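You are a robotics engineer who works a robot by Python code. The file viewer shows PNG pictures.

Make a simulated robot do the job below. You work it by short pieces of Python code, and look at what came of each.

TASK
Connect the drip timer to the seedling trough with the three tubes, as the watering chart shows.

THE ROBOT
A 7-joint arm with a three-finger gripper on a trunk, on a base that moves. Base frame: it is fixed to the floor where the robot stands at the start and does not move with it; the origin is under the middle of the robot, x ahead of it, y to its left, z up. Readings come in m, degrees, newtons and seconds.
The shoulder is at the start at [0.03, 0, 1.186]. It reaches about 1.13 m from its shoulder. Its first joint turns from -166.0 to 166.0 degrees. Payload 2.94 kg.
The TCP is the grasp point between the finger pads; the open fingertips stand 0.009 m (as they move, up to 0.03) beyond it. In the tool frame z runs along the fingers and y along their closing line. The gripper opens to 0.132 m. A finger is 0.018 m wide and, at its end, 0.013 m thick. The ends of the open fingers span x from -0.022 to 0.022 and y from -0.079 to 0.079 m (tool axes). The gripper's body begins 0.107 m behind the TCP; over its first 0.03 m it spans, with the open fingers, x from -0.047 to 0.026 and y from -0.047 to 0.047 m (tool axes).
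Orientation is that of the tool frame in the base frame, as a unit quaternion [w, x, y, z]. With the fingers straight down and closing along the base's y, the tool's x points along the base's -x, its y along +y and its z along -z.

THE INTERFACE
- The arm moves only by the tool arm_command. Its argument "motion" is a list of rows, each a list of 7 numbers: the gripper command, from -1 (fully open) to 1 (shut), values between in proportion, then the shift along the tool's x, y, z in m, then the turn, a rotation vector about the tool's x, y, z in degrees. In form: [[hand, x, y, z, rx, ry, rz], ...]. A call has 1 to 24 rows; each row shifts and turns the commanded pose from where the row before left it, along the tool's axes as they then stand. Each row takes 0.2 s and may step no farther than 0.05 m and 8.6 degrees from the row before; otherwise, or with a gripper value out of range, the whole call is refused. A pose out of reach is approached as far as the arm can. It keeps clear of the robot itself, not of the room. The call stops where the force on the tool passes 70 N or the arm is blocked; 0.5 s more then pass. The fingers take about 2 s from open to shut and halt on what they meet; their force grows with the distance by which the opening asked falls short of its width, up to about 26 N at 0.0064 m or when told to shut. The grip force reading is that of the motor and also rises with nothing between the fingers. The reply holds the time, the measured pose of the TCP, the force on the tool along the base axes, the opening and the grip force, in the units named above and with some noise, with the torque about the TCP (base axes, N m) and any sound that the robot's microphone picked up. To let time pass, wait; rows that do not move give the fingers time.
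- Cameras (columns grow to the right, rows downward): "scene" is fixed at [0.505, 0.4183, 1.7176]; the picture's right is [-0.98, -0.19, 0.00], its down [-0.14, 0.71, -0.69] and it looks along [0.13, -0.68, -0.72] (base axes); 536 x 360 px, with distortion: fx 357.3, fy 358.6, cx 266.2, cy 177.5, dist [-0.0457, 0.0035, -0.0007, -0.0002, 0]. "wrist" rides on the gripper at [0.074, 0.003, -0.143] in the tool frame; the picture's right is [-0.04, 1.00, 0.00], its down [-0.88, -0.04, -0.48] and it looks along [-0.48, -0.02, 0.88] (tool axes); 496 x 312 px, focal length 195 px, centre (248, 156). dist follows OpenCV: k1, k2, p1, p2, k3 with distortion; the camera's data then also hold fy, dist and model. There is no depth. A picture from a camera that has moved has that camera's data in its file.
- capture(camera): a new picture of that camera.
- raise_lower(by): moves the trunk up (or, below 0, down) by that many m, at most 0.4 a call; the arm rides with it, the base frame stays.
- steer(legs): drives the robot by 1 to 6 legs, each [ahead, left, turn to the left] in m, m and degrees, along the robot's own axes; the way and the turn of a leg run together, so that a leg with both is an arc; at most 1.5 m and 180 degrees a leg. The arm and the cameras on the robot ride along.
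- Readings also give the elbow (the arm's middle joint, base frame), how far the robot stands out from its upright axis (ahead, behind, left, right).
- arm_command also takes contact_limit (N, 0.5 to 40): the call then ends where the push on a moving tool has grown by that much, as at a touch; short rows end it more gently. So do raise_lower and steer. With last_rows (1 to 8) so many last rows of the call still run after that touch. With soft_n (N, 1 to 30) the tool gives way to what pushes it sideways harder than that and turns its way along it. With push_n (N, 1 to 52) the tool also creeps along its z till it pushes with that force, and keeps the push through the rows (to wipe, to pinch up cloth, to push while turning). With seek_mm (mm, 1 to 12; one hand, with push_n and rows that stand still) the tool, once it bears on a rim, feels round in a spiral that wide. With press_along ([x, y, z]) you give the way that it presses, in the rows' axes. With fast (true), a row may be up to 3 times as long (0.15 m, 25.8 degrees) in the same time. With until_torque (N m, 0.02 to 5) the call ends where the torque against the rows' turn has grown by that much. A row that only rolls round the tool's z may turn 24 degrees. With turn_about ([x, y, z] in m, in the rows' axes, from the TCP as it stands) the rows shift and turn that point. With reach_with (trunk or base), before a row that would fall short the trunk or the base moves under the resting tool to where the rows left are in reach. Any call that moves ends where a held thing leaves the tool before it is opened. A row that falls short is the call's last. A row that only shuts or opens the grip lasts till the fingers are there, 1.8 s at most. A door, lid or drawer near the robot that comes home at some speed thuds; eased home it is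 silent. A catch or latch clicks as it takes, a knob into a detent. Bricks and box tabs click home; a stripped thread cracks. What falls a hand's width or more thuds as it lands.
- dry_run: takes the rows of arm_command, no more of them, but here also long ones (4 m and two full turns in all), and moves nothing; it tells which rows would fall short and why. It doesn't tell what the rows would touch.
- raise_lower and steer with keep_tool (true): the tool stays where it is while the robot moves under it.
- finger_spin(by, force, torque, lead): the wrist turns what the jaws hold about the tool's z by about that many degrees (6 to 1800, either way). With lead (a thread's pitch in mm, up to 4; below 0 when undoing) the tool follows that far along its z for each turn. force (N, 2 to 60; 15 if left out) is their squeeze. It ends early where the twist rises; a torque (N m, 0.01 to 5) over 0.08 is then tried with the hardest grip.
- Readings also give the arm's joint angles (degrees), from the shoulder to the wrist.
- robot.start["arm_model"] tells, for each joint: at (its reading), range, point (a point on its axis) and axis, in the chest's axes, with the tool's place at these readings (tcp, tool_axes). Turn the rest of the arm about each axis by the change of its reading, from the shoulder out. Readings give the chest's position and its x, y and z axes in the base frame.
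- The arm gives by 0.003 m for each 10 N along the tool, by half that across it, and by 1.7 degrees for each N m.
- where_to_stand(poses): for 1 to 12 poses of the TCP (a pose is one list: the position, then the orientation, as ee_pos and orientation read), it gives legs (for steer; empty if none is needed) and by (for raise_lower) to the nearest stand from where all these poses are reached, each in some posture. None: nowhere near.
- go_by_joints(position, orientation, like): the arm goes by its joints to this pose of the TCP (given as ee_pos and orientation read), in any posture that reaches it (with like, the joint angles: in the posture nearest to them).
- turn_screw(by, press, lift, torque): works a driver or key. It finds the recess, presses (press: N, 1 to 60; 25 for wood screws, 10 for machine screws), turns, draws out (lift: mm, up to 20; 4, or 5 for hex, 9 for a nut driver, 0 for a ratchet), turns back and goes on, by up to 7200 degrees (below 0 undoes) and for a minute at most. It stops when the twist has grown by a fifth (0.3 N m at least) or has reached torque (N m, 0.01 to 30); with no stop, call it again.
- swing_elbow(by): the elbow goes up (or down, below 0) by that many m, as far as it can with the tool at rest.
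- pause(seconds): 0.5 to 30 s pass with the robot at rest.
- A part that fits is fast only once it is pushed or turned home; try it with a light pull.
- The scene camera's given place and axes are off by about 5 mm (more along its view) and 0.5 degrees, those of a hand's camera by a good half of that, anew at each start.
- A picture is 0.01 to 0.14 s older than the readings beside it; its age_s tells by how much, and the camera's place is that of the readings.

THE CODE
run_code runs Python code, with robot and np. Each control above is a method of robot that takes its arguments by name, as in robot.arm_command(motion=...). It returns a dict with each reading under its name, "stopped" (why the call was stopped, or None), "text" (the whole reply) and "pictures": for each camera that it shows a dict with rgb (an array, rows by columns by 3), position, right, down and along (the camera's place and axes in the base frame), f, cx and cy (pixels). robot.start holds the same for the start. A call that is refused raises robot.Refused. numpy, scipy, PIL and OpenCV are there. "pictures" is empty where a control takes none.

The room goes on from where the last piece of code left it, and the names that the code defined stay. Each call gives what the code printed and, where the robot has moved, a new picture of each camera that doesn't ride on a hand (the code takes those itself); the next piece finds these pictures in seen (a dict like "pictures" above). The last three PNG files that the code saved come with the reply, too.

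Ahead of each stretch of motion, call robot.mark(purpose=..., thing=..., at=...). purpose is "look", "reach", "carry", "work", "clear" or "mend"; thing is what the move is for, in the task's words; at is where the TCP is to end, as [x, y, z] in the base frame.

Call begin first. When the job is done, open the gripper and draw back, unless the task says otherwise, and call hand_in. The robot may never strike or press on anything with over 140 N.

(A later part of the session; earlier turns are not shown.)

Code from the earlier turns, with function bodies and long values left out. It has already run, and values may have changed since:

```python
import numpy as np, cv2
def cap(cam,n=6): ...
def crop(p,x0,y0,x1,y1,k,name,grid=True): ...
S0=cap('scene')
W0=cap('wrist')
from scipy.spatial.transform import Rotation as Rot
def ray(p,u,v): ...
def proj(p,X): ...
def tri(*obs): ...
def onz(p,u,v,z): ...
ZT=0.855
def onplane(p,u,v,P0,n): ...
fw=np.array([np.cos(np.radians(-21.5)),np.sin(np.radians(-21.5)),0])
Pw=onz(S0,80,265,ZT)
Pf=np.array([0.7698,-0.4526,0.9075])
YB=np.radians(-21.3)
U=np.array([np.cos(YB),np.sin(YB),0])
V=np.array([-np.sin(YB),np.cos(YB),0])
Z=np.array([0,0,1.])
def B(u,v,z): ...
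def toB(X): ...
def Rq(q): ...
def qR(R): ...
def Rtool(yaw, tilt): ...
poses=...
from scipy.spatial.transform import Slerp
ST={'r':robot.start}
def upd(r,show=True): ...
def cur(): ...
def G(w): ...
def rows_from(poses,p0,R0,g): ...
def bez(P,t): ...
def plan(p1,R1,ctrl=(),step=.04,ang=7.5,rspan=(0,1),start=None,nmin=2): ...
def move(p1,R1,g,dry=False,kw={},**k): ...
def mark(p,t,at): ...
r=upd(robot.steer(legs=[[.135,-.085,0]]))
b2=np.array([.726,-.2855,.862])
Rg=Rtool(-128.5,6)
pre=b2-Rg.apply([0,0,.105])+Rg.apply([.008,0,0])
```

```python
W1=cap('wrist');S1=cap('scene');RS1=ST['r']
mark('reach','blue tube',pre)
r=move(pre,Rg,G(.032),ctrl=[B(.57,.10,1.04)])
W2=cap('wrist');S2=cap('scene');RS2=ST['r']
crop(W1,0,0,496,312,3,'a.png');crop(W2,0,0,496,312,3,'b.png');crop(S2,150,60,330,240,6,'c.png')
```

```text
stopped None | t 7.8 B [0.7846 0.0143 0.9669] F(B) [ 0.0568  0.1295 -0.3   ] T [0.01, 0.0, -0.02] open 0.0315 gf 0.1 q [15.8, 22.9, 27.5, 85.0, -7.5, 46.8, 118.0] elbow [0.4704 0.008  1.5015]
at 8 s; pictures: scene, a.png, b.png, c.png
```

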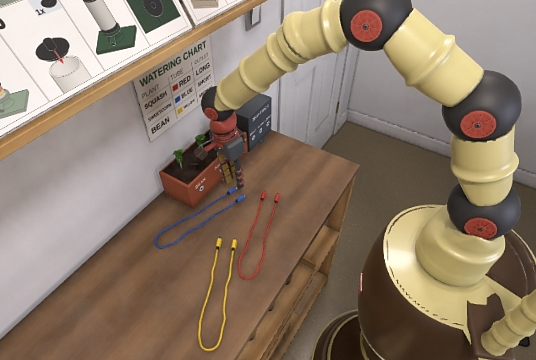

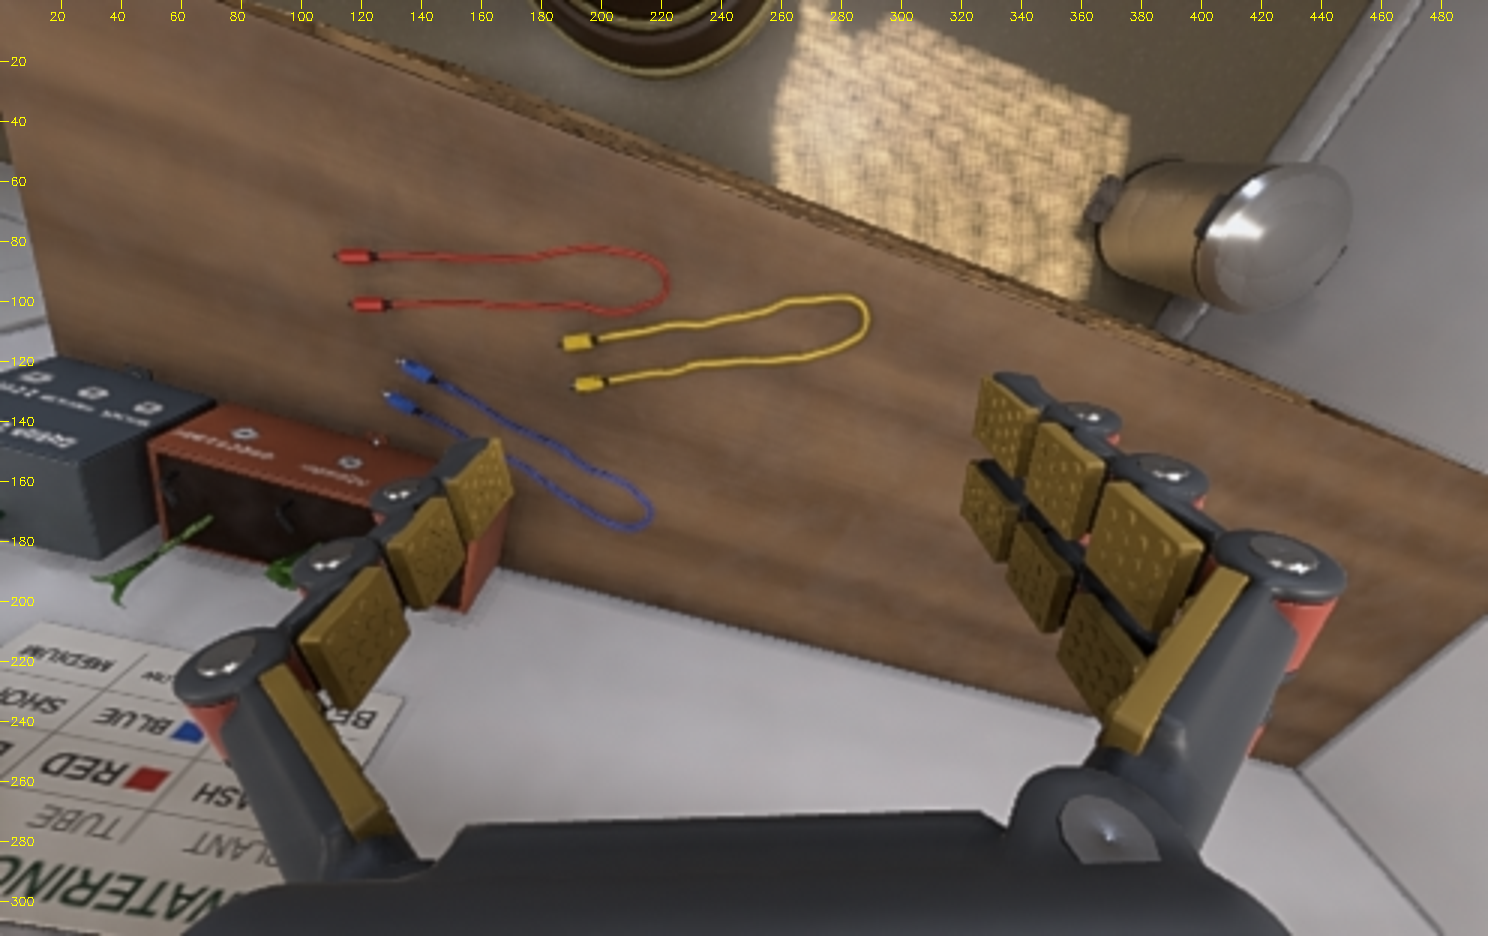

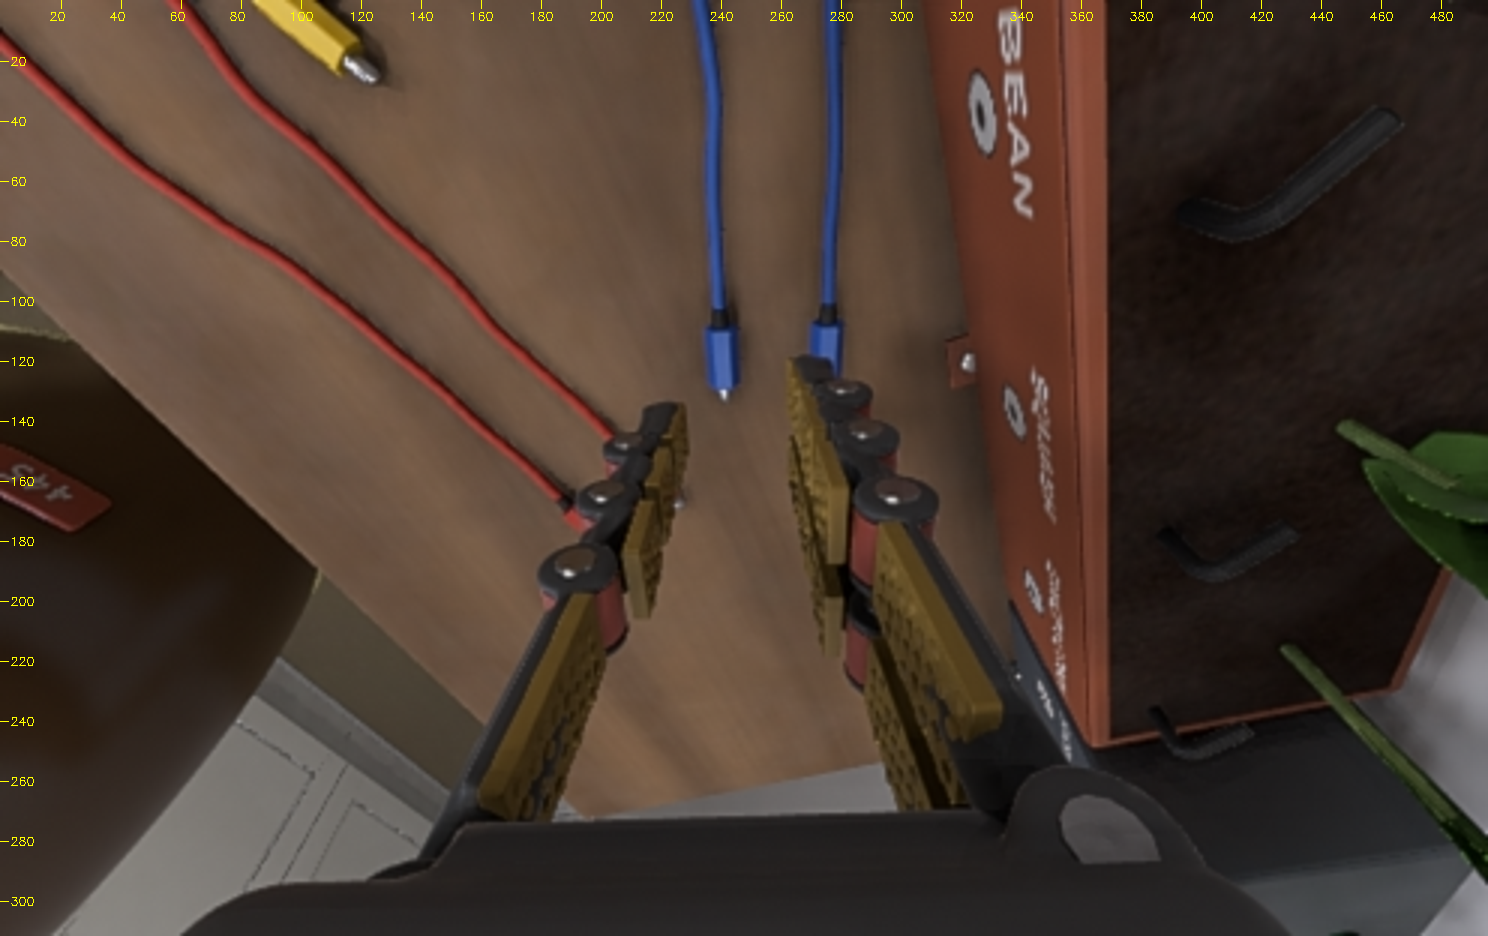

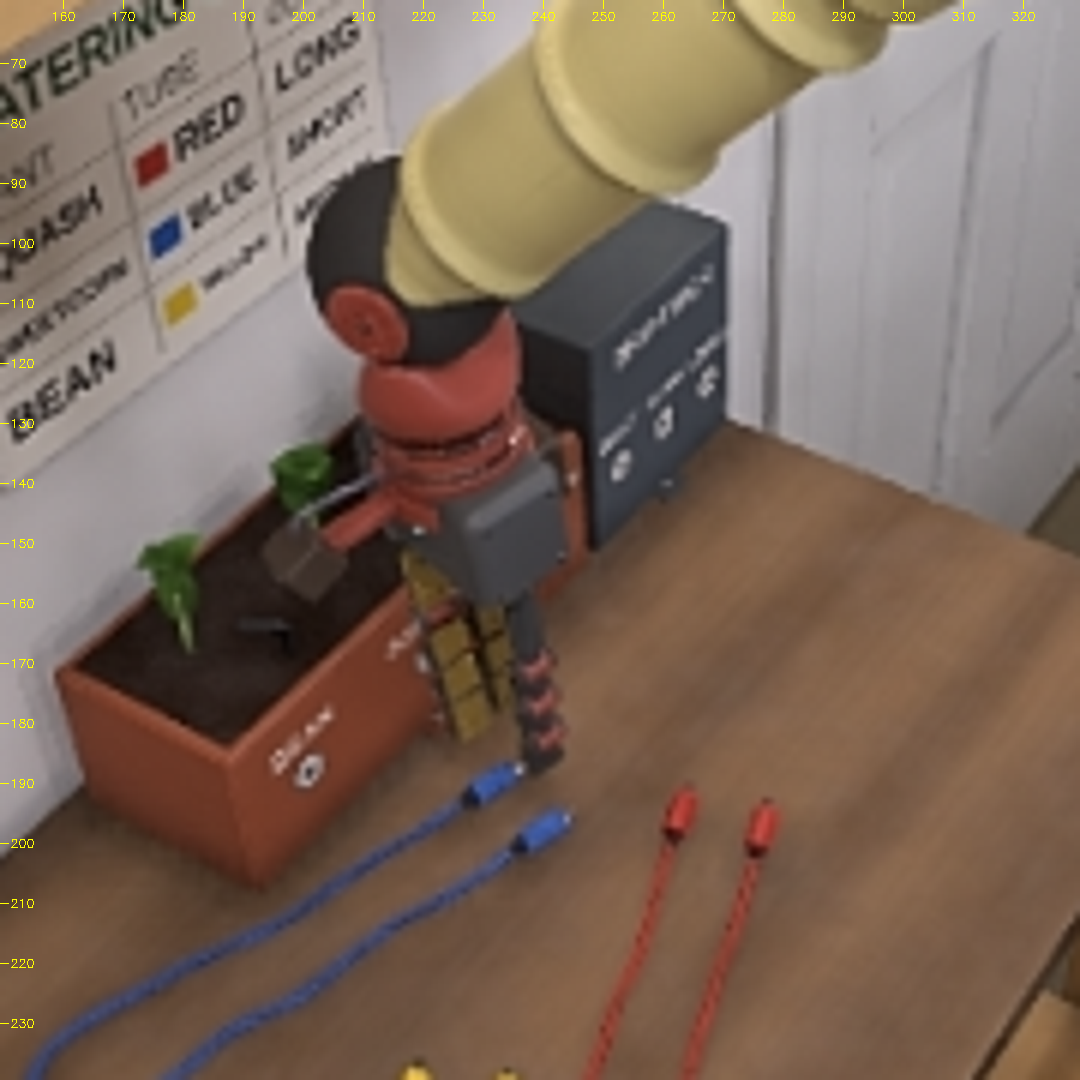

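```python
crop(W2,205,90,300,170,13,'a.png');crop(W2,70,0,140,40,14,'b.png');crop(W1,0,70,220,170,6,'c.png')
print(RS2['ee_pos'],RS2['orientation'],{k:v for k,v in W2.items() if k!='rgb'})
```

```text
[0.7362, -0.2717, 0.9669] [0.022, 0.899, 0.435, -0.048] {'position': array([ 0.7931, -0.2054,  1.1026]), 'right': array([ 0.7561, -0.6544,  0.0038]), 'down': array([-0.5416, -0.6226,  0.5648]), 'along': array([-0.3673, -0.4291, -0.8252]), 'f': 195.4, 'cx': 248.0, 'cy': 156.0, 'age_s': 0.029}
at 8 s; pictures: a.png, b.png, c.png
```

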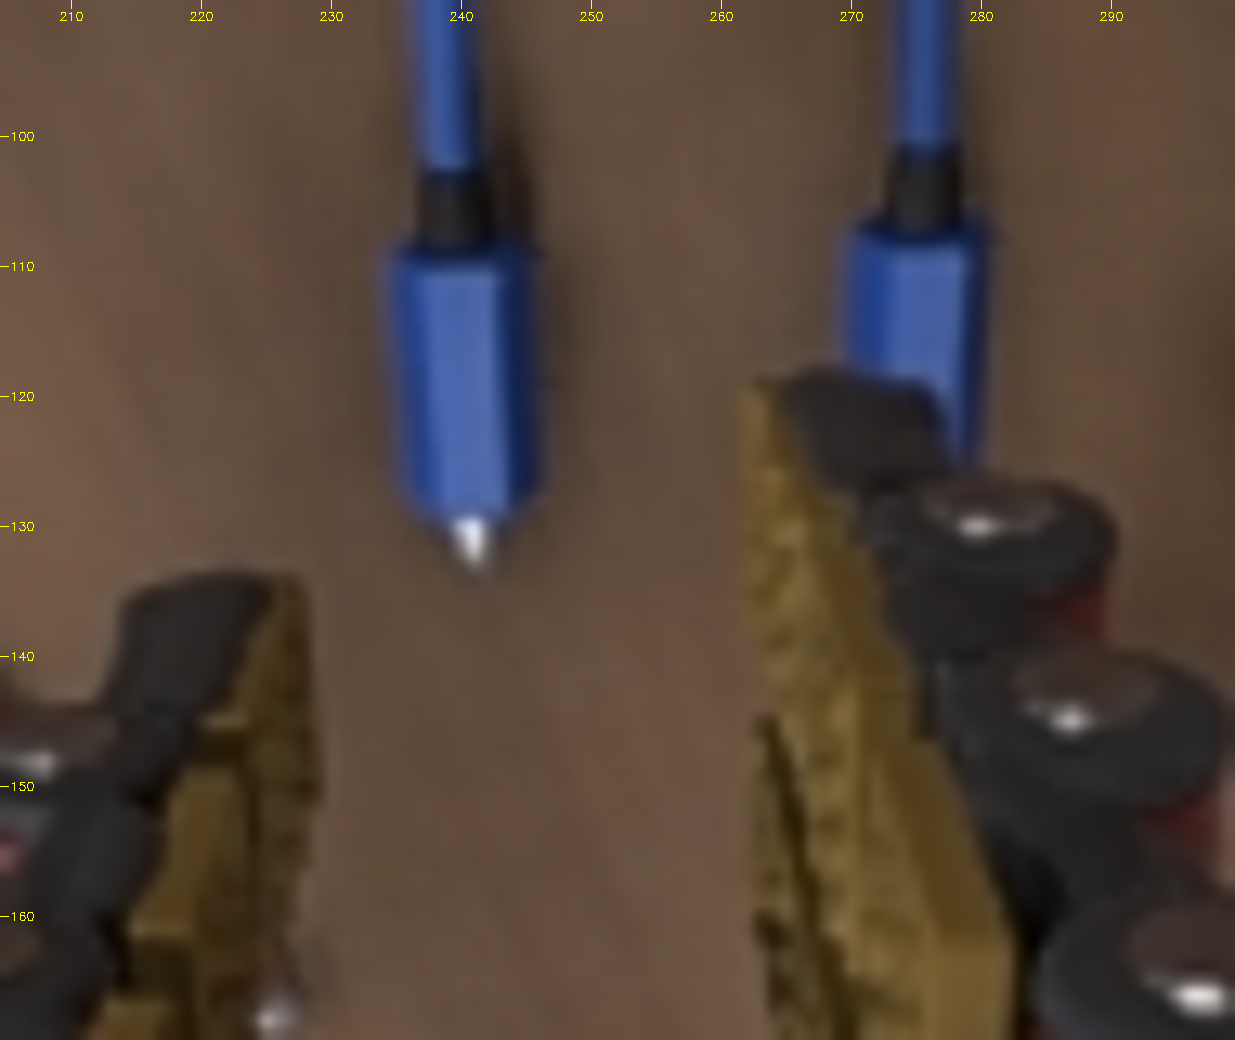

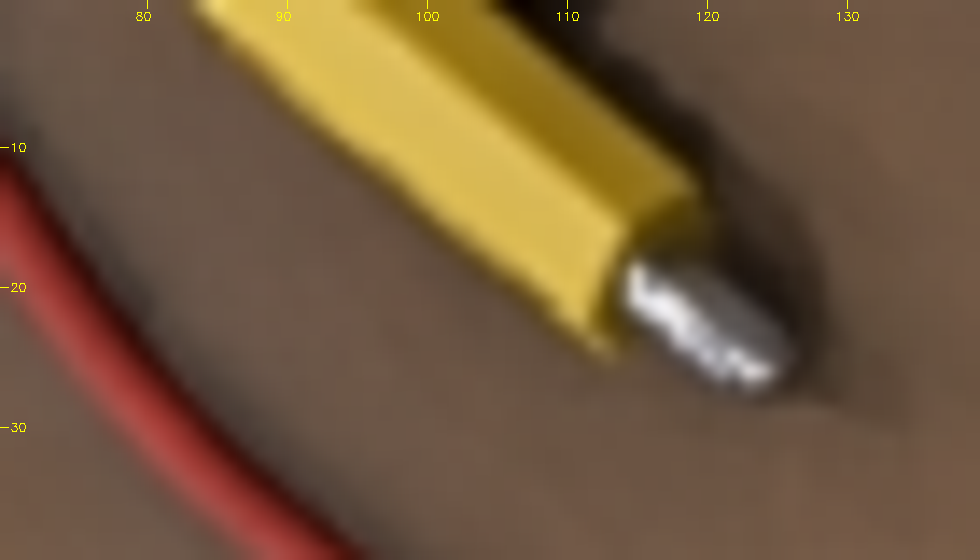

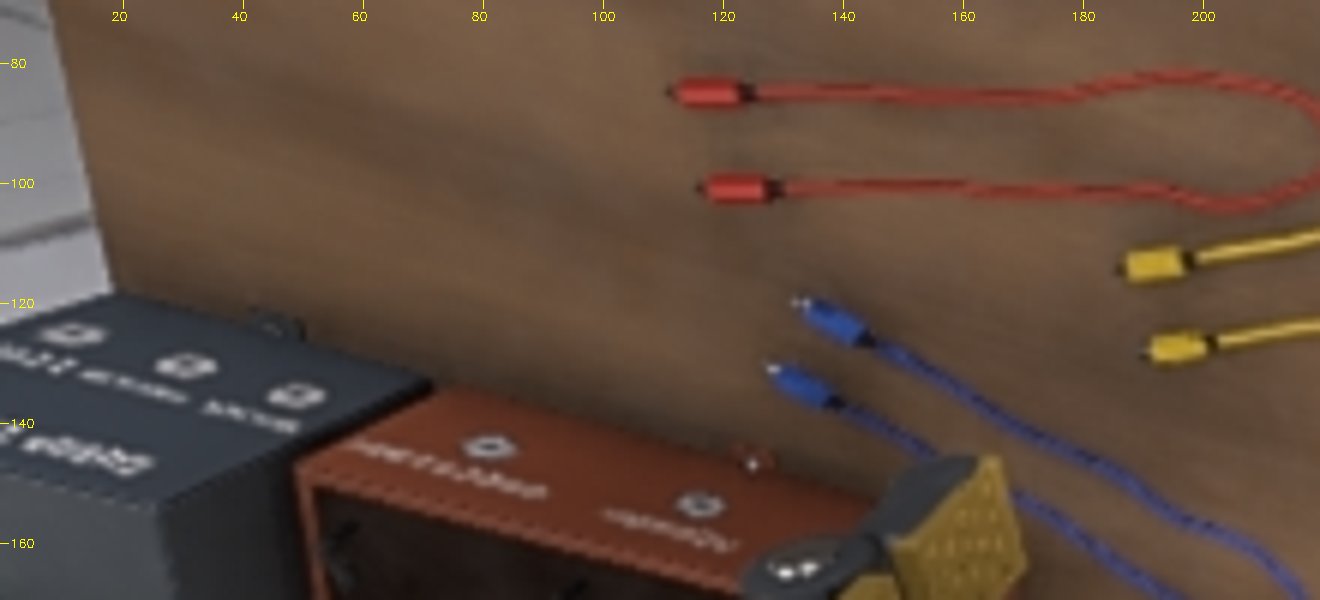

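```python
from scipy.optimize import least_squares
def cap(cam,n=6):
    ims=[];ps=[];rs=[]
    for i in range(n):
        r=robot.capture(camera=cam);p=r['pictures'][cam]; ims.append(p['rgb'].astype(float));ps.append(p);rs.append(r)
    p=dict(p); p['rgb']=np.clip(np.mean(ims,0)+.5,0,255).astype(np.uint8)
    for k in('position','right','down','along'): p[k]=np.mean([q[k] for q in ps],0)
    if 'ee_pos' in rs[0]: p['ee']=np.array([q['ee_pos'] for q in rs])
    return p
Wt=cap('wrist'); print(Wt.get('ee'),Wt['position'],W2['position'])
def score(a,kind):
    a=a.astype(float);R_,G_,B_=a[...,0],a[...,1],a[...,2]
    return {'b':B_-R_,'r':R_-1.6*G_,'y':G_-B_,'w':np.minimum(np.minimum(R_,G_),B_)}[kind]
def cen(p,u,v,kind,rad):
    s=score(p['rgb'],kind);yy,xx=np.mgrid[:s.shape[0],:s.shape[1]]
    for it in range(3):
        d=np.hypot(xx-u,yy-v);m=d<=rad;bg=np.median(s[(d>rad)&(d<rad+2)]);hi=np.percentile(s[m],92)
        w=np.clip((s-bg)/(hi-bg)-.25,0,.45)*m
        if kind=='w':
            big=cv2.resize(((s-bg)/(hi-bg)*m).astype(np.float32),None,fx=6,fy=6,interpolation=cv2.INTER_CUBIC)>.45
            P=np.argwhere(big)[:,::-1].astype(np.int32);M=cv2.moments(cv2.convexHull(P));u,v=(M['m10']/M['m00']+.5)/6-.5,(M['m01']/M['m00']+.5)/6-.5
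        else: u,v=(w*xx).sum()/w.sum(),(w*yy).sum()/w.sum()
    return round(u,2),round(v,2)
OBS={}
def add(n,pn,u,v,kind=None,rad=0,sig=.4):
    p=globals()[pn]
    c=cen(p,u,v,kind,rad) if kind else (u,v)
    OBS.setdefault(n,{})[pn]=(c[0],c[1],sig)
    if kind: print(n,pn,(u,v),'->',c)
for n,k,l in [('b2','b',[('S0',240.3,198,5),('W1',138.6,123.3,6)]),('b1','b',[('S0',231.9,190.1,5),('W1',133,133.8,6)]),
 ('r1','r',[('S0',263.1,195,4.5),('W0',111,144.4,6),('W1',122.2,100.9,7)]),('r2','r',[('S0',276.5,197.3,4.5),('W0',106,131.5,6),('W1',117.6,84.9,7)]),
 ('y1','y',[('S0',218.5,242,5.5),('W0',177.5,165.7,5.5),('W1',195.7,127.4,6)]),('y2','y',[('S0',233.7,243.5,5.5),('W0',173.5,154.6,5.5),('W1',192,113.4,6)])]:
    for pn,u,v,rad in l: add(n,pn,u,v,k,rad)
add('b2','W2',240.3,118.4,sig=.5)
for n,l in [('bean',[('S0',201,188.2,3.5)]),('squash',[('S0',220.8,168.6,3.6),('W1',116.2,153.4,4.5)]),('corn',[('S0',238.8,151,3.4),('W0',74.2,181.9,4.5),('W1',81,144,5)])]:
    for pn,u,v,rad in l: add(n,pn,u,v,'w',rad)
for n,l in {'short':[('S0',253,137),('W0',45.2,175),('W1',49,135.4)],'medium':[('S0',260.2,130),('W0',28.5,171),('W1',30.6,130.4)],'long':[('S0',267.3,123.2),('W0',11.8,167.1),('W1',11.7,125.3)]}.items():
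    for pn,u,v in l: add(n,pn,u,v)
crop(W2,300,10,380,140,9,'a.png');crop(W2,300,120,380,260,8,'b.png')
```

```text
None [ 0.7931 -0.2054  1.1026] [ 0.7931 -0.2054  1.1026]
b2 S0 (240.3, 198) -> (np.float64(240.13), np.float64(198.01))
b2 W1 (138.6, 123.3) -> (np.float64(138.84), np.float64(123.32))
b1 S0 (231.9, 190.1) -> (np.float64(231.84), np.float64(190.03))
b1 W1 (133, 133.8) -> (np.float64(133.44), np.float64(133.94))
r1 S0 (263.1, 195) -> (np.float64(263.01), np.float64(195.14))
r1 W0 (111, 144.4) -> (np.float64(111.19), np.float64(144.48))
r1 W1 (122.2, 100.9) -> (np.float64(122.74), np.float64(101.05))
r2 S0 (276.5, 197.3) -> (np.float64(276.53), np.float64(197.91))
r2 W0 (106, 131.5) -> (np.float64(106.45), np.float64(131.53))
r2 W1 (117.6, 84.9) -> (np.float64(118.21), np.float64(85.1))
y1 S0 (218.5, 242) -> (np.float64(218.37), np.float64(242.04))
y1 W0 (177.5, 165.7) -> (np.float64(178.01), np.float64(165.68))
y1 W1 (195.7, 127.4) -> (np.float64(195.94), np.float64(127.44))
y2 S0 (233.7, 243.5) -> (np.float64(233.72), np.float64(243.44))
y2 W0 (173.5, 154.6) -> (np.float64(173.9), np.float64(154.58))
y2 W1 (192, 113.4) -> (np.float64(191.93), np.float64(113.59))
bean S0 (201, 188.2) -> (201.12, 187.99)
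squash S0 (220.8, 168.6) -> (220.88, 168.61)
squash W1 (116.2, 153.4) -> (116.02, 155.17)
corn S0 (238.8, 151) -> (238.84, 151.17)
corn W0 (74.2, 181.9) -> (74.24, 182.08)
corn W1 (81, 144) -> (80.8, 146.19)
at 8 s; pictures: a.png, b.png
```

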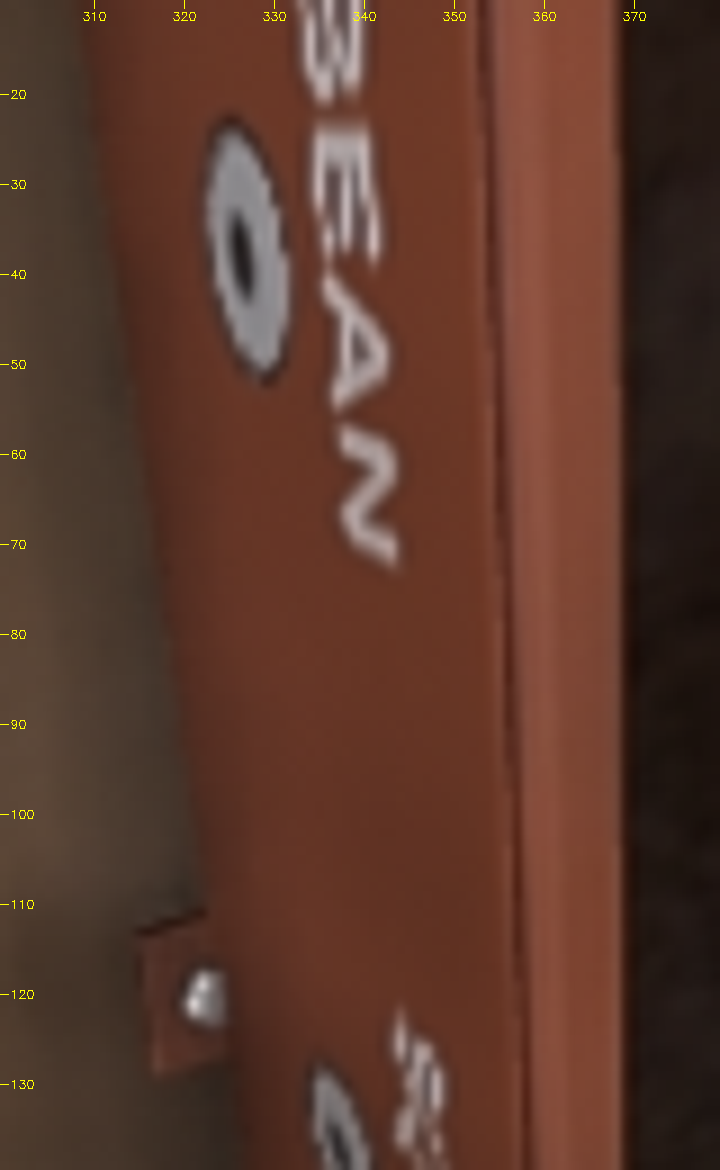

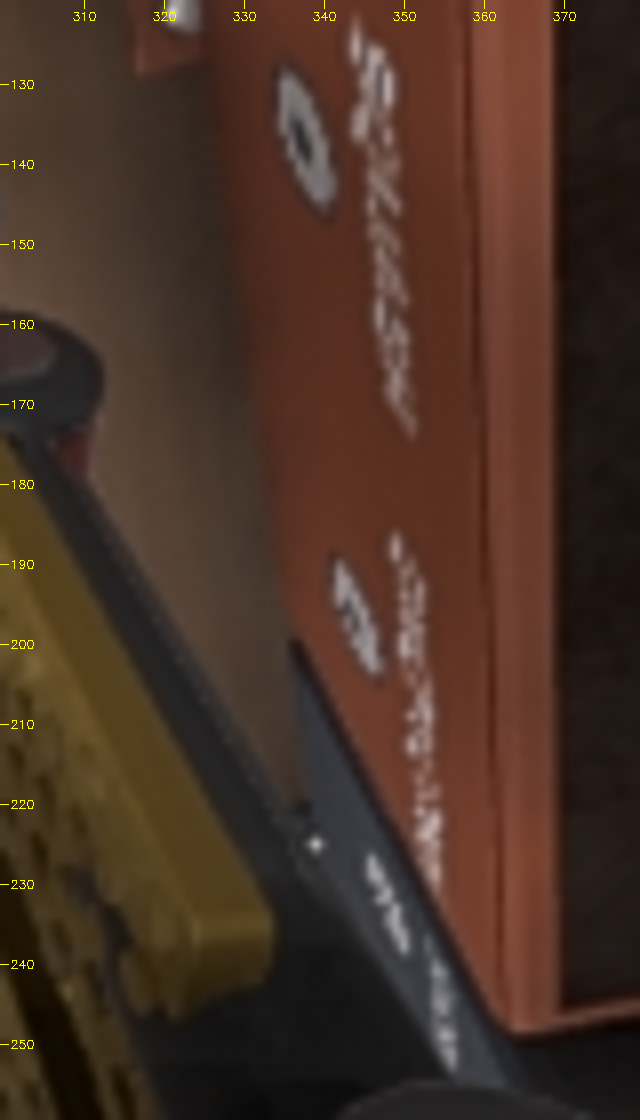

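```python
add('squash','W1',116.2,153.4);add('corn','W1',81,144)
add('bean','W2',326.6,38.1);add('squash','W2',337.4,137);add('corn','W2',343.8,196.7)
add('screw','S0',222.6,179);add('screw','W1',125,146.6);add('screw','W2',322.3,120.3)
add('ttf','S0',245.7,131.3,sig=.8);add('ttf','W0',45,188,sig=.8);add('ttf','W1',48.7,147.3,sig=.8);add('ttf','W2',363.3,248.8,sig=.8)
add('y1n','W2',115.5,19.5,sig=1.2);add('y1n','W1',191.2,127.7,sig=.6);add('y1n','W0',174,166,sig=.6)
CAL={'w':np.zeros(6),'s':np.zeros(6)}
def corr(p,c=None):
    if c is None: c=CAL['s' if 'dist' in p else 'w']
    M=np.c_[p['right'],p['down'],p['along']];u_,_,vt=np.linalg.svd(M);M=u_@vt
    q=dict(p);q['position']=p['position']+M@c[:3];M2=M@Rot.from_rotvec(c[3:]).as_matrix()
    q['right'],q['down'],q['along']=M2.T;return q
PORTS=['bean','squash','corn','short','medium','long']
PT={}
def BA(verbose=True,extra=None):
    names=[n for n in OBS if len(OBS[n])>1]
    X0=np.array([tri(*[(corr(globals()[pn]),o[0],o[1]) for pn,o in OBS[n].items()])[0] for n in names])
    pns=sorted({pn for n in names for pn in OBS[n]})
    def res(x,rep=False):
        cw,cs=x[:6],x[6:12];dp=x[12:12+6*len(pns)].reshape(-1,6);X=x[12+6*len(pns):].reshape(-1,3);D=dict(zip(names,X))
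        cams={pn:corr(corr(globals()[pn],cs if pn[0]=='S' else cw),dp[i]) for i,pn in enumerate(pns)}
        o=[cw[:3]/.003,cw[3:]/np.radians(.35),cs[:3]/[.005,.005,.008],cs[3:]/np.radians(.5)]
        for i,pn in enumerate(pns): o+=[dp[i,:3]/(1e-5 if pn[0]=='S' else .0004),dp[i,3:]/(1e-5 if pn[0]=='S' else .0012)]
        for n in names:
            for pn,(u,v,s) in OBS[n].items():
                e=proj(cams[pn],D[n])-[u,v];o.append(e/s)
                if rep and np.abs(e).max()>2*s: print('  res',n,pn,e)
        zs=np.array([D[n][2] for n in('b1','b2','r1','r2','y1','y2')]);o.append((zs-zs.mean())/.0005)
        for grp in(PORTS[:3],PORTS[3:]):
            P=np.array([D[n] for n in grp]);o.append((P[0]+P[2]-2*P[1])/.0003);o.append((P[:,2]-P[:,2].mean())/.0002)
        if extra: o+=extra(D)
        return np.concatenate(o)
    s=least_squares(res,np.r_[CAL['w'],CAL['s'],np.zeros(6*len(pns)),X0.ravel()],x_scale=.001,loss='soft_l1',f_scale=2)
    CAL['w'],CAL['s']=s.x[:6],s.x[6:12];PT.update(zip(names,s.x[12+6*len(pns):].reshape(-1,3)))
    if verbose:
        res(s.x,True);sd=np.sqrt(np.diag(np.linalg.inv(s.jac.T@s.jac)))
        print('cost',s.cost,'w',CAL['w'][:3],np.degrees(CAL['w'][3:]),'sd',sd[:3],np.degrees(sd[3:6]),'\ns',CAL['s'][:3],np.degrees(CAL['s'][3:]))
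        for i,n in enumerate(names): print(n,toB(PT[n]),sd[12+6*len(pns)+3*i:][:3])
BA()
d=PT['bean']-PT['corn'];print('face yaw',np.degrees(np.arctan2(d[1],d[0]))-90)
```

```text
res y1n W2 [  0.3657 -28.6631]
  res y1n W1 [-1.3797 -2.703 ]
  res y1n W0 [-2.3337 -0.8382]
cost 65.50307202450297 w [ 0.0017 -0.0011  0.0001] [0.2375 0.1645 0.1419] sd [0.0021 0.0022 0.0027] [0.2401 0.1855 0.233 ] 
s [-0.0012  0.002  -0.0146] [-0.0315  0.255  -0.1449]
b2 [0.7735 0.0032 0.8651] [0.0015 0.0017 0.0041]
b1 [ 0.8159 -0.0116  0.865 ] [0.0019 0.0023 0.0042]
r1 [ 0.7195 -0.0475  0.865 ] [0.0016 0.0022 0.0042]
r2 [ 0.6773 -0.0614  0.865 ] [0.0015 0.0022 0.0042]
y1 [0.7309 0.1707 0.865 ] [0.0016 0.0015 0.0042]
y2 [0.6915 0.1507 0.865 ] [0.0015 0.0014 0.0042]
bean [0.8768 0.0639 0.9071] [0.002  0.0019 0.004 ]
squash [ 0.8764 -0.0379  0.9071] [0.0019 0.0023 0.004 ]
corn [ 0.8761 -0.1396  0.907 ] [0.002  0.0031 0.004 ]
short [ 0.8795 -0.2308  0.903 ] [0.0029 0.0068 0.0064]
medium [ 0.8795 -0.2795  0.903 ] [0.0028 0.0072 0.0064]
long [ 0.8796 -0.3281  0.903 ] [0.0029 0.0078 0.0064]
screw [ 0.875  -0.0387  0.8584] [0.0018 0.0031 0.0054]
ttf [ 0.877  -0.1858  0.9587] [0.0022 0.0039 0.0039]
y1n [0.7198 0.1551 0.8869] [0.0029 0.0023 0.0045]
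face yaw -21.484546926383985
at 8 s; pictures: none, as the robot has not moved
```

```python
del OBS['y1n']
print(proj(corr(W2),PT['y1']),proj(corr(W2),PT['y2']))
add('y2n','W2',115.8,18.5,sig=1.5);add('y2n','W1',187.3,114.3,sig=.6);add('y2n','W0',170,155,sig=.6)
BA()
# nominal mount
def tool_of(p):
    M=np.c_[p['right'],p['down'],p['along']];Rt=Rot.from_matrix(M@MW.T);return p['position']-Rt.apply(PW),Rt
ms=[];pp=[]
for p,r in((W0,robot.start),(W1,RS1),(W2,RS2)):
    Rt=Rq(r['orientation']);ms.append(Rt.inv().as_matrix()@np.c_[p['right'],p['down'],p['along']]);pp.append(Rt.inv().apply(p['position']-np.array(r['ee_pos'])))
print(pp,ms)
MW=Rot.from_matrix(np.mean(ms,0)).as_matrix();PW=np.mean(pp,0)
def TC(): return corr({'position':PW,'right':MW[:,0],'down':MW[:,1],'along':MW[:,2],'f':195.4,'cx':248.,'cy':156.})
def ontool(u,v,ax,val):
    o,d=ray(TC(),u,v);return o+d*(val-o[ax])/d[ax]
print('open single',ontool(166.3,146.2,0,.009),ontool(166.3,146.2,1,-.066),ontool(170.7,163,1,-.066))
print('open rear',ontool(326.5,124.5,0,.022),ontool(326.5,124.5,1,.066),ontool(324.3,145,1,.066),'front',ontool(323,153.5,1,.066),ontool(320,169.5,1,.066))
print('single',ontool(227.5,134,0,.009),ontool(227.5,134,1,-.016))
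print('rear',ontool(262,118.8,0,.022),ontool(262,118.8,1,.016))
c=corr(W2);zc=PT['b2'][2]
Pq=[onz(c,*uv,z) for uv,z in[((239.7,110),zc+.0065),((240.9,129.6),zc+.0065),((241.2,133.8),zc),((234.4,109),zc),((245.4,108.2),zc),((235.5,127.5),zc),((246.4,127.3),zc),((239.3,102.8),zc+.004)]]
p2,R2=tool_of(W2)
for P in Pq: print(toB(P),R2.inv().apply(P-p2))
```

```text
[127.6052 -32.9517] [107.7071  12.2097]
cost 5.269997800931268 w [ 0.0011 -0.0009 -0.0002] [-0.0083  0.2437  0.1034] sd [0.002  0.0022 0.0026] [0.2248 0.184  0.2299] 
s [-0.0011  0.0023 -0.0086] [0.0529 0.1566 0.0039]
b2 [0.7739 0.0047 0.8705] [0.0014 0.0016 0.0039]
b1 [ 0.8154 -0.0088  0.8705] [0.0018 0.0022 0.004 ]
r1 [ 0.7197 -0.0441  0.8705] [0.0015 0.0021 0.004 ]
r2 [ 0.6778 -0.0578  0.8705] [0.0014 0.0021 0.004 ]
y1 [0.7311 0.1721 0.8705] [0.0016 0.0015 0.004 ]
y2 [0.692  0.1523 0.8705] [0.0014 0.0014 0.004 ]
bean [0.8747 0.0644 0.9125] [0.0018 0.0018 0.0038]
squash [ 0.8747 -0.0354  0.9125] [0.0018 0.0022 0.0038]
corn [ 0.8747 -0.1351  0.9125] [0.0019 0.0028 0.0038]
short [ 0.8766 -0.2239  0.9104] [0.0028 0.0064 0.0061]
medium [ 0.8767 -0.2719  0.9104] [0.0028 0.0069 0.0061]
long [ 0.8767 -0.3199  0.9104] [0.0028 0.0074 0.0061]
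screw [ 0.8729 -0.0352  0.8662] [0.0018 0.0029 0.0051]
ttf [ 0.8762 -0.1822  0.9624] [0.0022 0.0037 0.0038]
y2n [0.6978 0.1412 0.8719] [0.0016 0.0013 0.0039]
[array([ 0.0761,  0.0046, -0.1454]), array([ 0.0732,  0.0026, -0.143 ]), array([ 0.0725,  0.0032, -0.1442])] [array([[-0.0463, -0.8778, -0.4768],
       [ 0.999 , -0.0416, -0.0205],
       [-0.0019, -0.4773,  0.8788]]), array([[-0.0469, -0.8787, -0.4751],
       [ 0.9988, -0.0411, -0.0226],
       [ 0.0004, -0.4757,  0.8796]]), array([[-0.0442, -0.8793, -0.4743],
       [ 0.999 , -0.0395, -0.0198],
       [-0.0013, -0.4747,  0.8801]])]
open single [ 0.009  -0.0643  0.0005] [ 0.0074 -0.066   0.004 ] [-0.0088 -0.066   0.0037]
open rear [ 0.022   0.0633 -0.001 ] [0.0195 0.066  0.0057] [0.0023 0.066  0.0038] front [-0.0058  0.066   0.0038] [-0.0227  0.066   0.0049]
single [ 0.009  -0.016   0.0212] [ 0.0091 -0.016   0.0209]
rear [0.022  0.0153 0.0203] [0.0184 0.016  0.0316]
[0.7781 0.0178 0.877 ] [ 0.012  -0.0069  0.0892]
[ 0.7702 -0.0072  0.877 ] [-0.014  -0.0072  0.0919]
[ 0.7671 -0.0161  0.8705] [-0.0227 -0.0075  0.0993]
[0.7714 0.0189 0.8705] [ 0.0118 -0.0137  0.0957]
[0.7845 0.0153 0.8705] [ 0.0122 -0.0001  0.0957]
[ 0.7634 -0.0049  0.8705] [-0.0132 -0.0144  0.0984]
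[ 0.7769 -0.0095  0.8705] [-0.0136 -0.0002  0.0984]
[0.7805 0.0254 0.8745] [ 0.0202 -0.0069  0.0908]
at 8 s; pictures: none, as the robot has not moved
```

```python
PW=np.array([.074,.003,-.143])
print('root',ontool(369.5,276,0,.026))
k0=ontool(427.5,184,0,.023);k1=ontool(298.5,163.3,0,.023);print('knuckle',k0,k1)
print('single kn',ontool(73.5,219,0,.010),ontool(191.5,186.5,0,.010))
print('last kn',ontool(362.5,137.5,0,.023),ontool(280.5,129,0,.023))
rt=ontool(369.5,276,0,.026);print(np.linalg.norm((k0-rt)[1:]),np.linalg.norm((k1-rt)[1:]))
crop(W2,160,110,400,312,5,'a.png')
print(tool_of(W2)[0],RS2['ee_pos'],tool_of(W1)[0],RS1['ee_pos'],tool_of(W0)[0],robot.start['ee_pos'])
print(robot.capture(camera='wrist')['text'])
```

```text
root [ 0.026   0.0313 -0.1154]
knuckle [ 0.023   0.0763 -0.0777] [ 0.023   0.0281 -0.057 ]
single kn [ 0.01   -0.0791 -0.0768] [ 0.01   -0.0296 -0.0555]
last kn [ 0.023   0.075  -0.0287] [ 0.023   0.0264 -0.0074]
0.05874268162501185 0.058518381653259344
[ 0.7357 -0.2729  0.9681] [0.7362, -0.2717, 0.9669] [0.6175 0.0583 1.3008] [0.6167, 0.059, 1.3009] [0.4808 0.1443 1.3024] [0.4826, 0.1427, 1.2999]
taken
at 8 s; pictures: a.png
```

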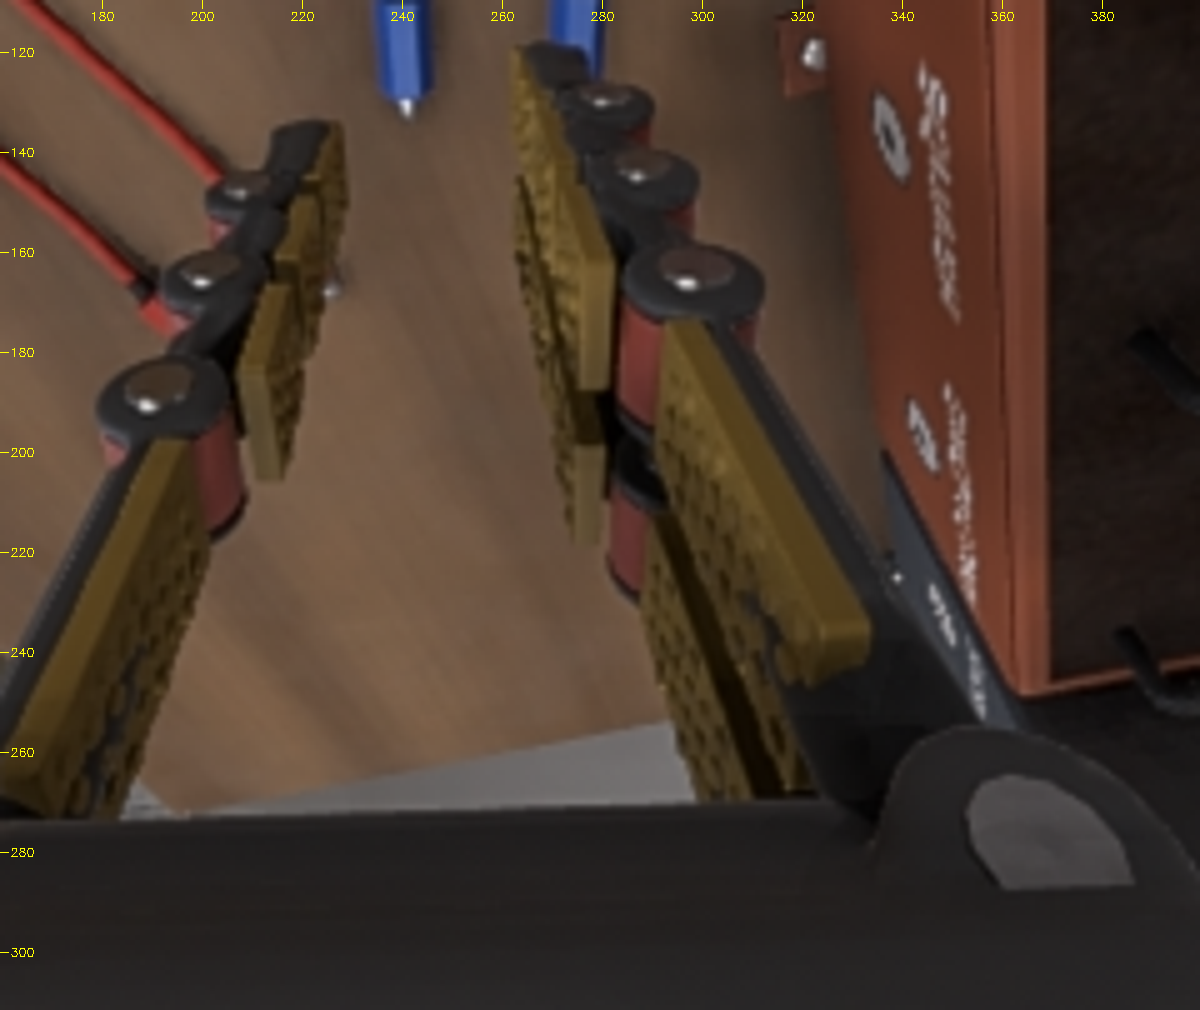

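```python
def cur():
    p=robot.capture(camera='wrist')['pictures']['wrist'];return tool_of(p)
def fdir(yaw): return np.array([np.cos(np.radians(yaw)),np.sin(np.radians(yaw)),0])
front=(Pq[5]+Pq[6])/2;back=(Pq[3]+Pq[4])/2;d=Pq[2]-Pq[7];yaw=np.degrees(np.arctan2(d[1],d[0]));print(yaw)
TILT=3
def grasp_pose(front,yaw,xf=-.0245,zf=.024):
    R=Rtool(yaw,TILT);return front-R.apply([xf,0,zf]),R
pg,Rg=grasp_pose(front,yaw);print(toB(pg))
mark('reach','blue tube',pg)
r=move(pg+Z*.014,Rg,G(.026),step=.02)
W3=cap('wrist');crop(W3,190,80,310,190,10,'a.png');print(toB(tool_of(W3)[0]))
```

```text
-129.08661098740524
[0.778  0.0173 0.8932]
stopped None | t 9.0 B [0.7788 0.0199 0.905 ] F(B) [-1.1496  0.1958 -0.5   ] T [-0.02, -0.04, -0.02] open 0.0255 gf 0.0 q [16.5, 25.8, 30.8, 85.5, -4.2, 38.9, 116.5] elbow [0.4909 0.007  1.4746]
[0.7775 0.0189 0.9054]
at 9 s; pictures: scene, a.png
```

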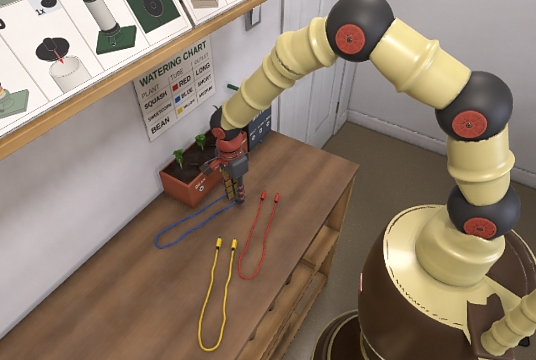

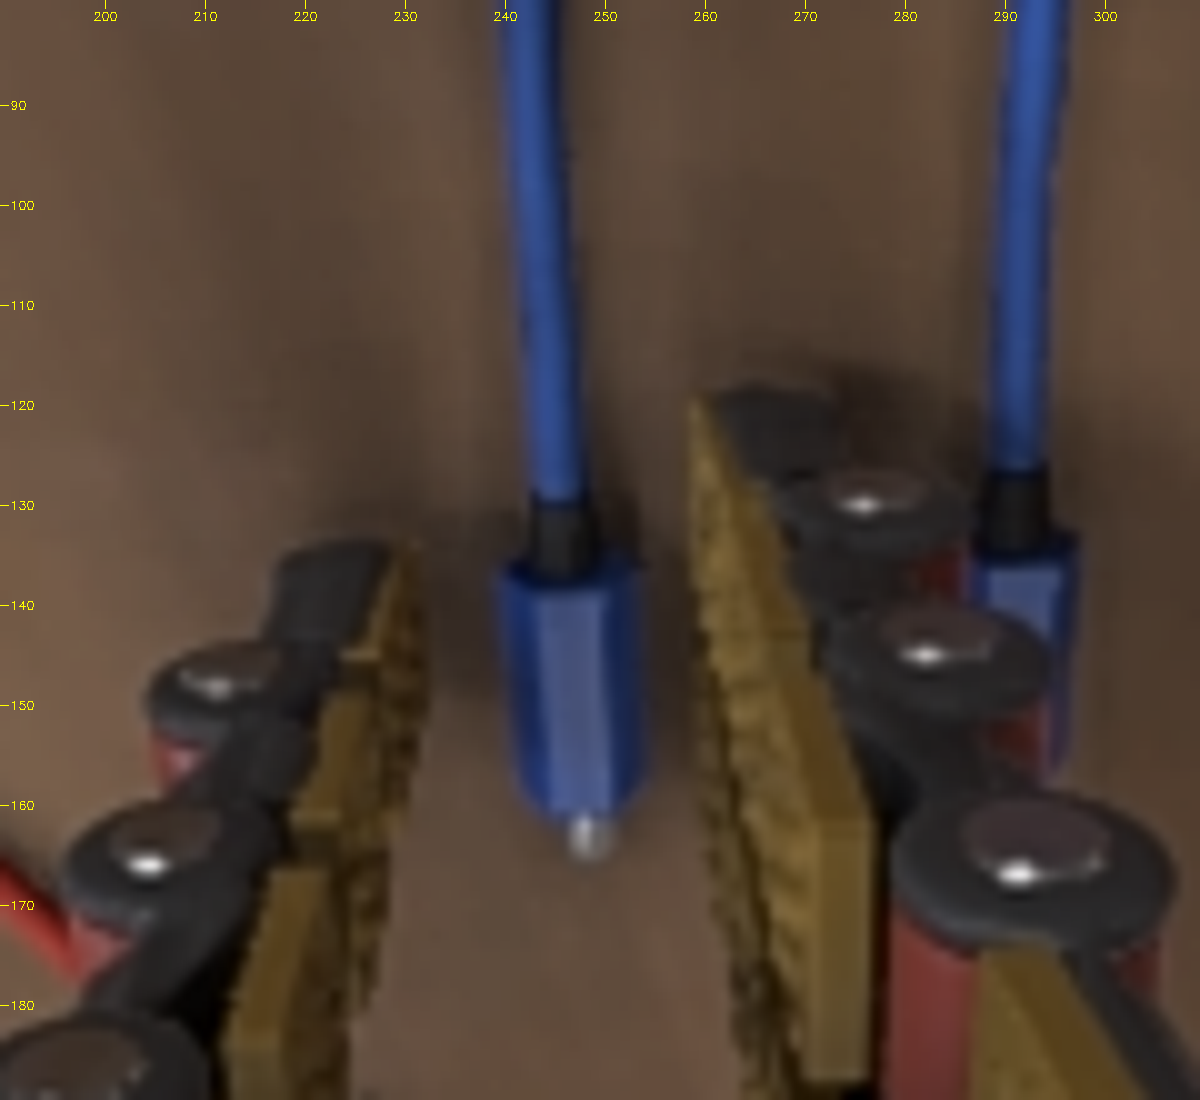

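```python
for i in range(3):
    r=robot.capture(camera='wrist');print(r.keys(),r['pictures']['wrist']['position'],r['pictures']['wrist']['along'])
print(robot.dry_run(motion=[[G(.026),0,0,0,0,0,0]]).keys())
print(seen.keys())
add('b2tf','W2',240.9,129.6);add('b2tf','W3',247.9,161.4)
add('b2tb','W2',239.7,110);add('b2tb','W3',246.5,138.6)
add('b2j','W2',239.3,102.8);add('b2j','W3',245.5,129.7)
add('b1tb','W2',275.7,108.3);add('b1tb','W3',291.6,136)
add('b2','W3',247,148.3,sig=.6)
BA()
p3,R3=tool_of(W3)
for n in('b2','b2tf','b2tb'): print(n,R3.inv().apply(PT[n]-p3))
crop(W3,0,0,496,312,3,'a.png')
```

```text
dict_keys(['stopped', 'text', 'taken', 'pictures']) [ 0.7851 -0.2041  1.0445] [-0.346  -0.3876 -0.8545]
dict_keys(['stopped', 'text', 'taken', 'pictures']) [ 0.7851 -0.2041  1.0445] [-0.346  -0.3876 -0.8545]
dict_keys(['stopped', 'text', 'taken', 'pictures']) [ 0.7851 -0.2041  1.0445] [-0.346  -0.3876 -0.8545]
dict_keys(['stopped', 'text', 'every row is in reach', 'pictures'])
dict_keys(['scene'])
cost 5.842423777726993 w [ 0.0016 -0.0012 -0.0002] [-0.0115  0.226   0.0725] sd [0.0019 0.0021 0.0026] [0.2218 0.1833 0.2266] 
s [-0.001   0.0025 -0.0094] [ 0.0543  0.1511 -0.0135]
b2 [0.7739 0.0048 0.8701] [0.0014 0.0016 0.0039]
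b1 [ 0.8155 -0.0087  0.8701] [0.0018 0.0022 0.0039]
r1 [ 0.7198 -0.0441  0.8701] [0.0015 0.002  0.0039]
r2 [ 0.6778 -0.0578  0.87  ] [0.0014 0.002  0.0039]
y1 [0.7311 0.1723 0.8701] [0.0015 0.0014 0.0039]
y2 [0.692  0.1524 0.8701] [0.0014 0.0014 0.0039]
bean [0.8749 0.0644 0.9121] [0.0018 0.0018 0.0038]
squash [ 0.8749 -0.0354  0.9121] [0.0018 0.0022 0.0038]
corn [ 0.875  -0.1352  0.9121] [0.0019 0.0028 0.0038]
short [ 0.8767 -0.2239  0.9103] [0.0028 0.0064 0.0061]
medium [ 0.8768 -0.2719  0.9103] [0.0028 0.0069 0.0061]
long [ 0.8769 -0.3199  0.9103] [0.0028 0.0074 0.0061]
screw [ 0.8731 -0.0352  0.8658] [0.0017 0.0029 0.0051]
ttf [ 0.8765 -0.1823  0.962 ] [0.0022 0.0037 0.0038]
y2n [0.6977 0.1413 0.8715] [0.0016 0.0013 0.0039]
b2tf [ 0.769  -0.0105  0.8696] [0.003  0.0031 0.0074]
b2tb [0.7774 0.0156 0.8705] [0.0028 0.0028 0.0087]
b2j [0.7791 0.0225 0.8648] [0.0029 0.0029 0.0099]
b1tb [0.8196 0.0035 0.8726] [0.0018 0.0032 0.0072]
b2 [-0.0127  0.0009  0.036 ]
b2tf [-0.0287  0.0011  0.0374]
b2tb [-0.0014  0.0008  0.035 ]
at 9 s; pictures: scene, a.png
```

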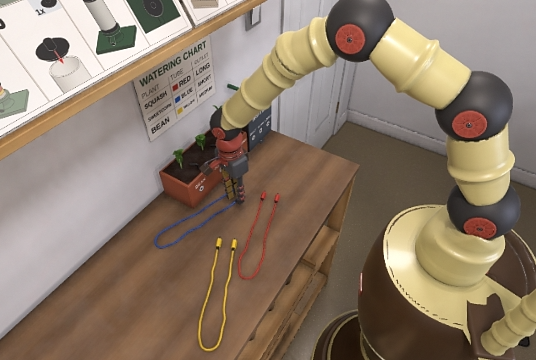

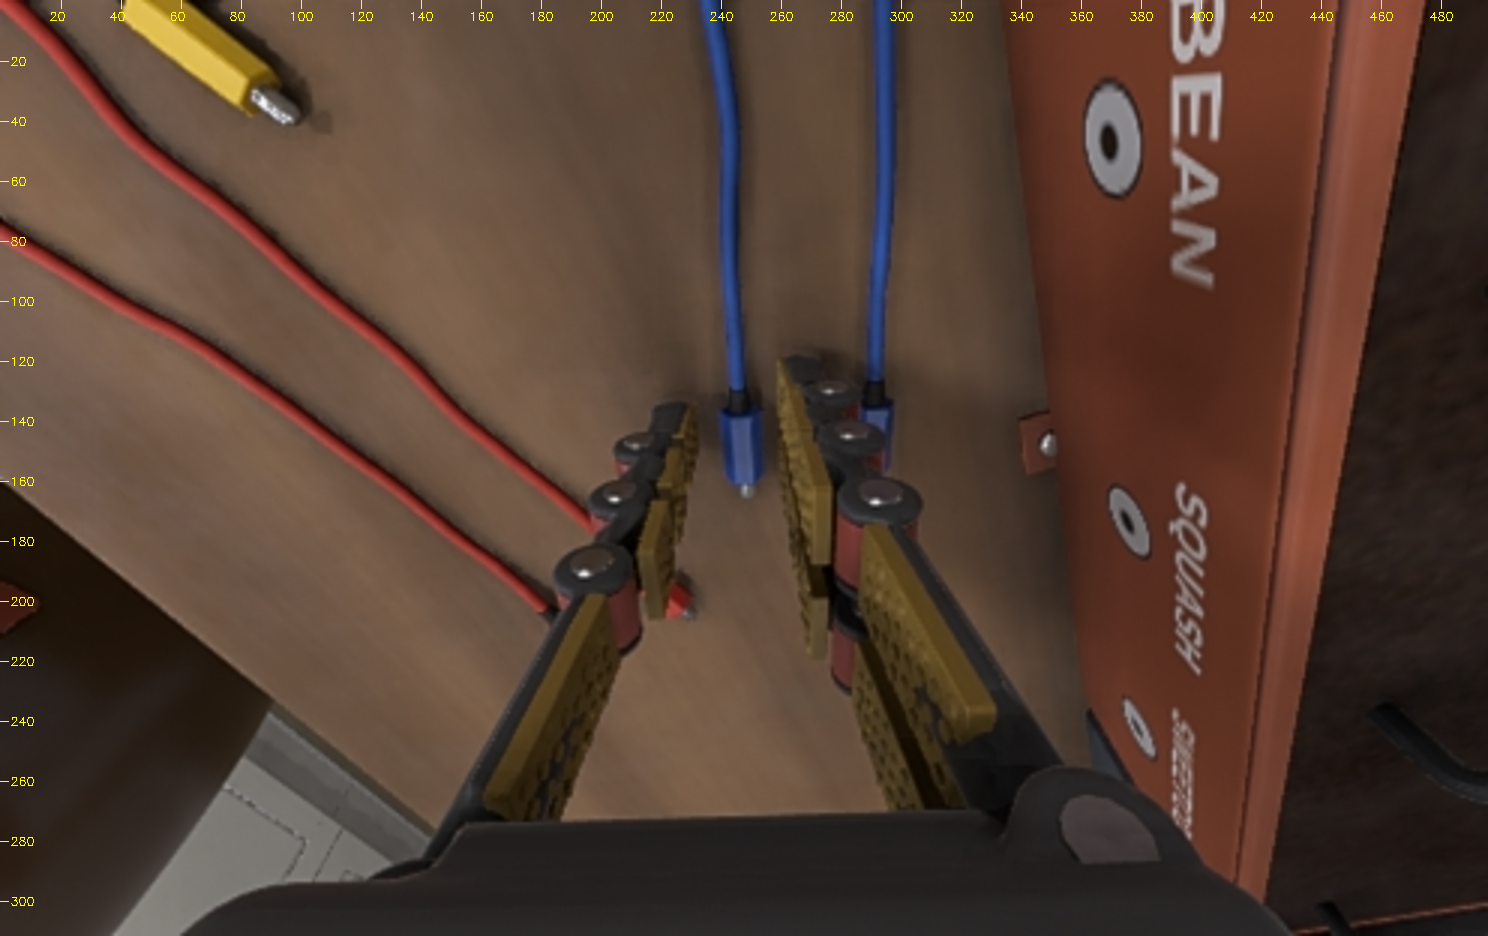

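```python
add('bean','W3',369.8,46.5,'w',1) if False else None
crop(W3,330,15,410,165,7,'a.png');crop(W3,330,150,410,270,8,'b.png');crop(W3,55,5,115,50,14,'c.png')
```

```text
at 9 s; pictures: a.png, b.png, c.png
```

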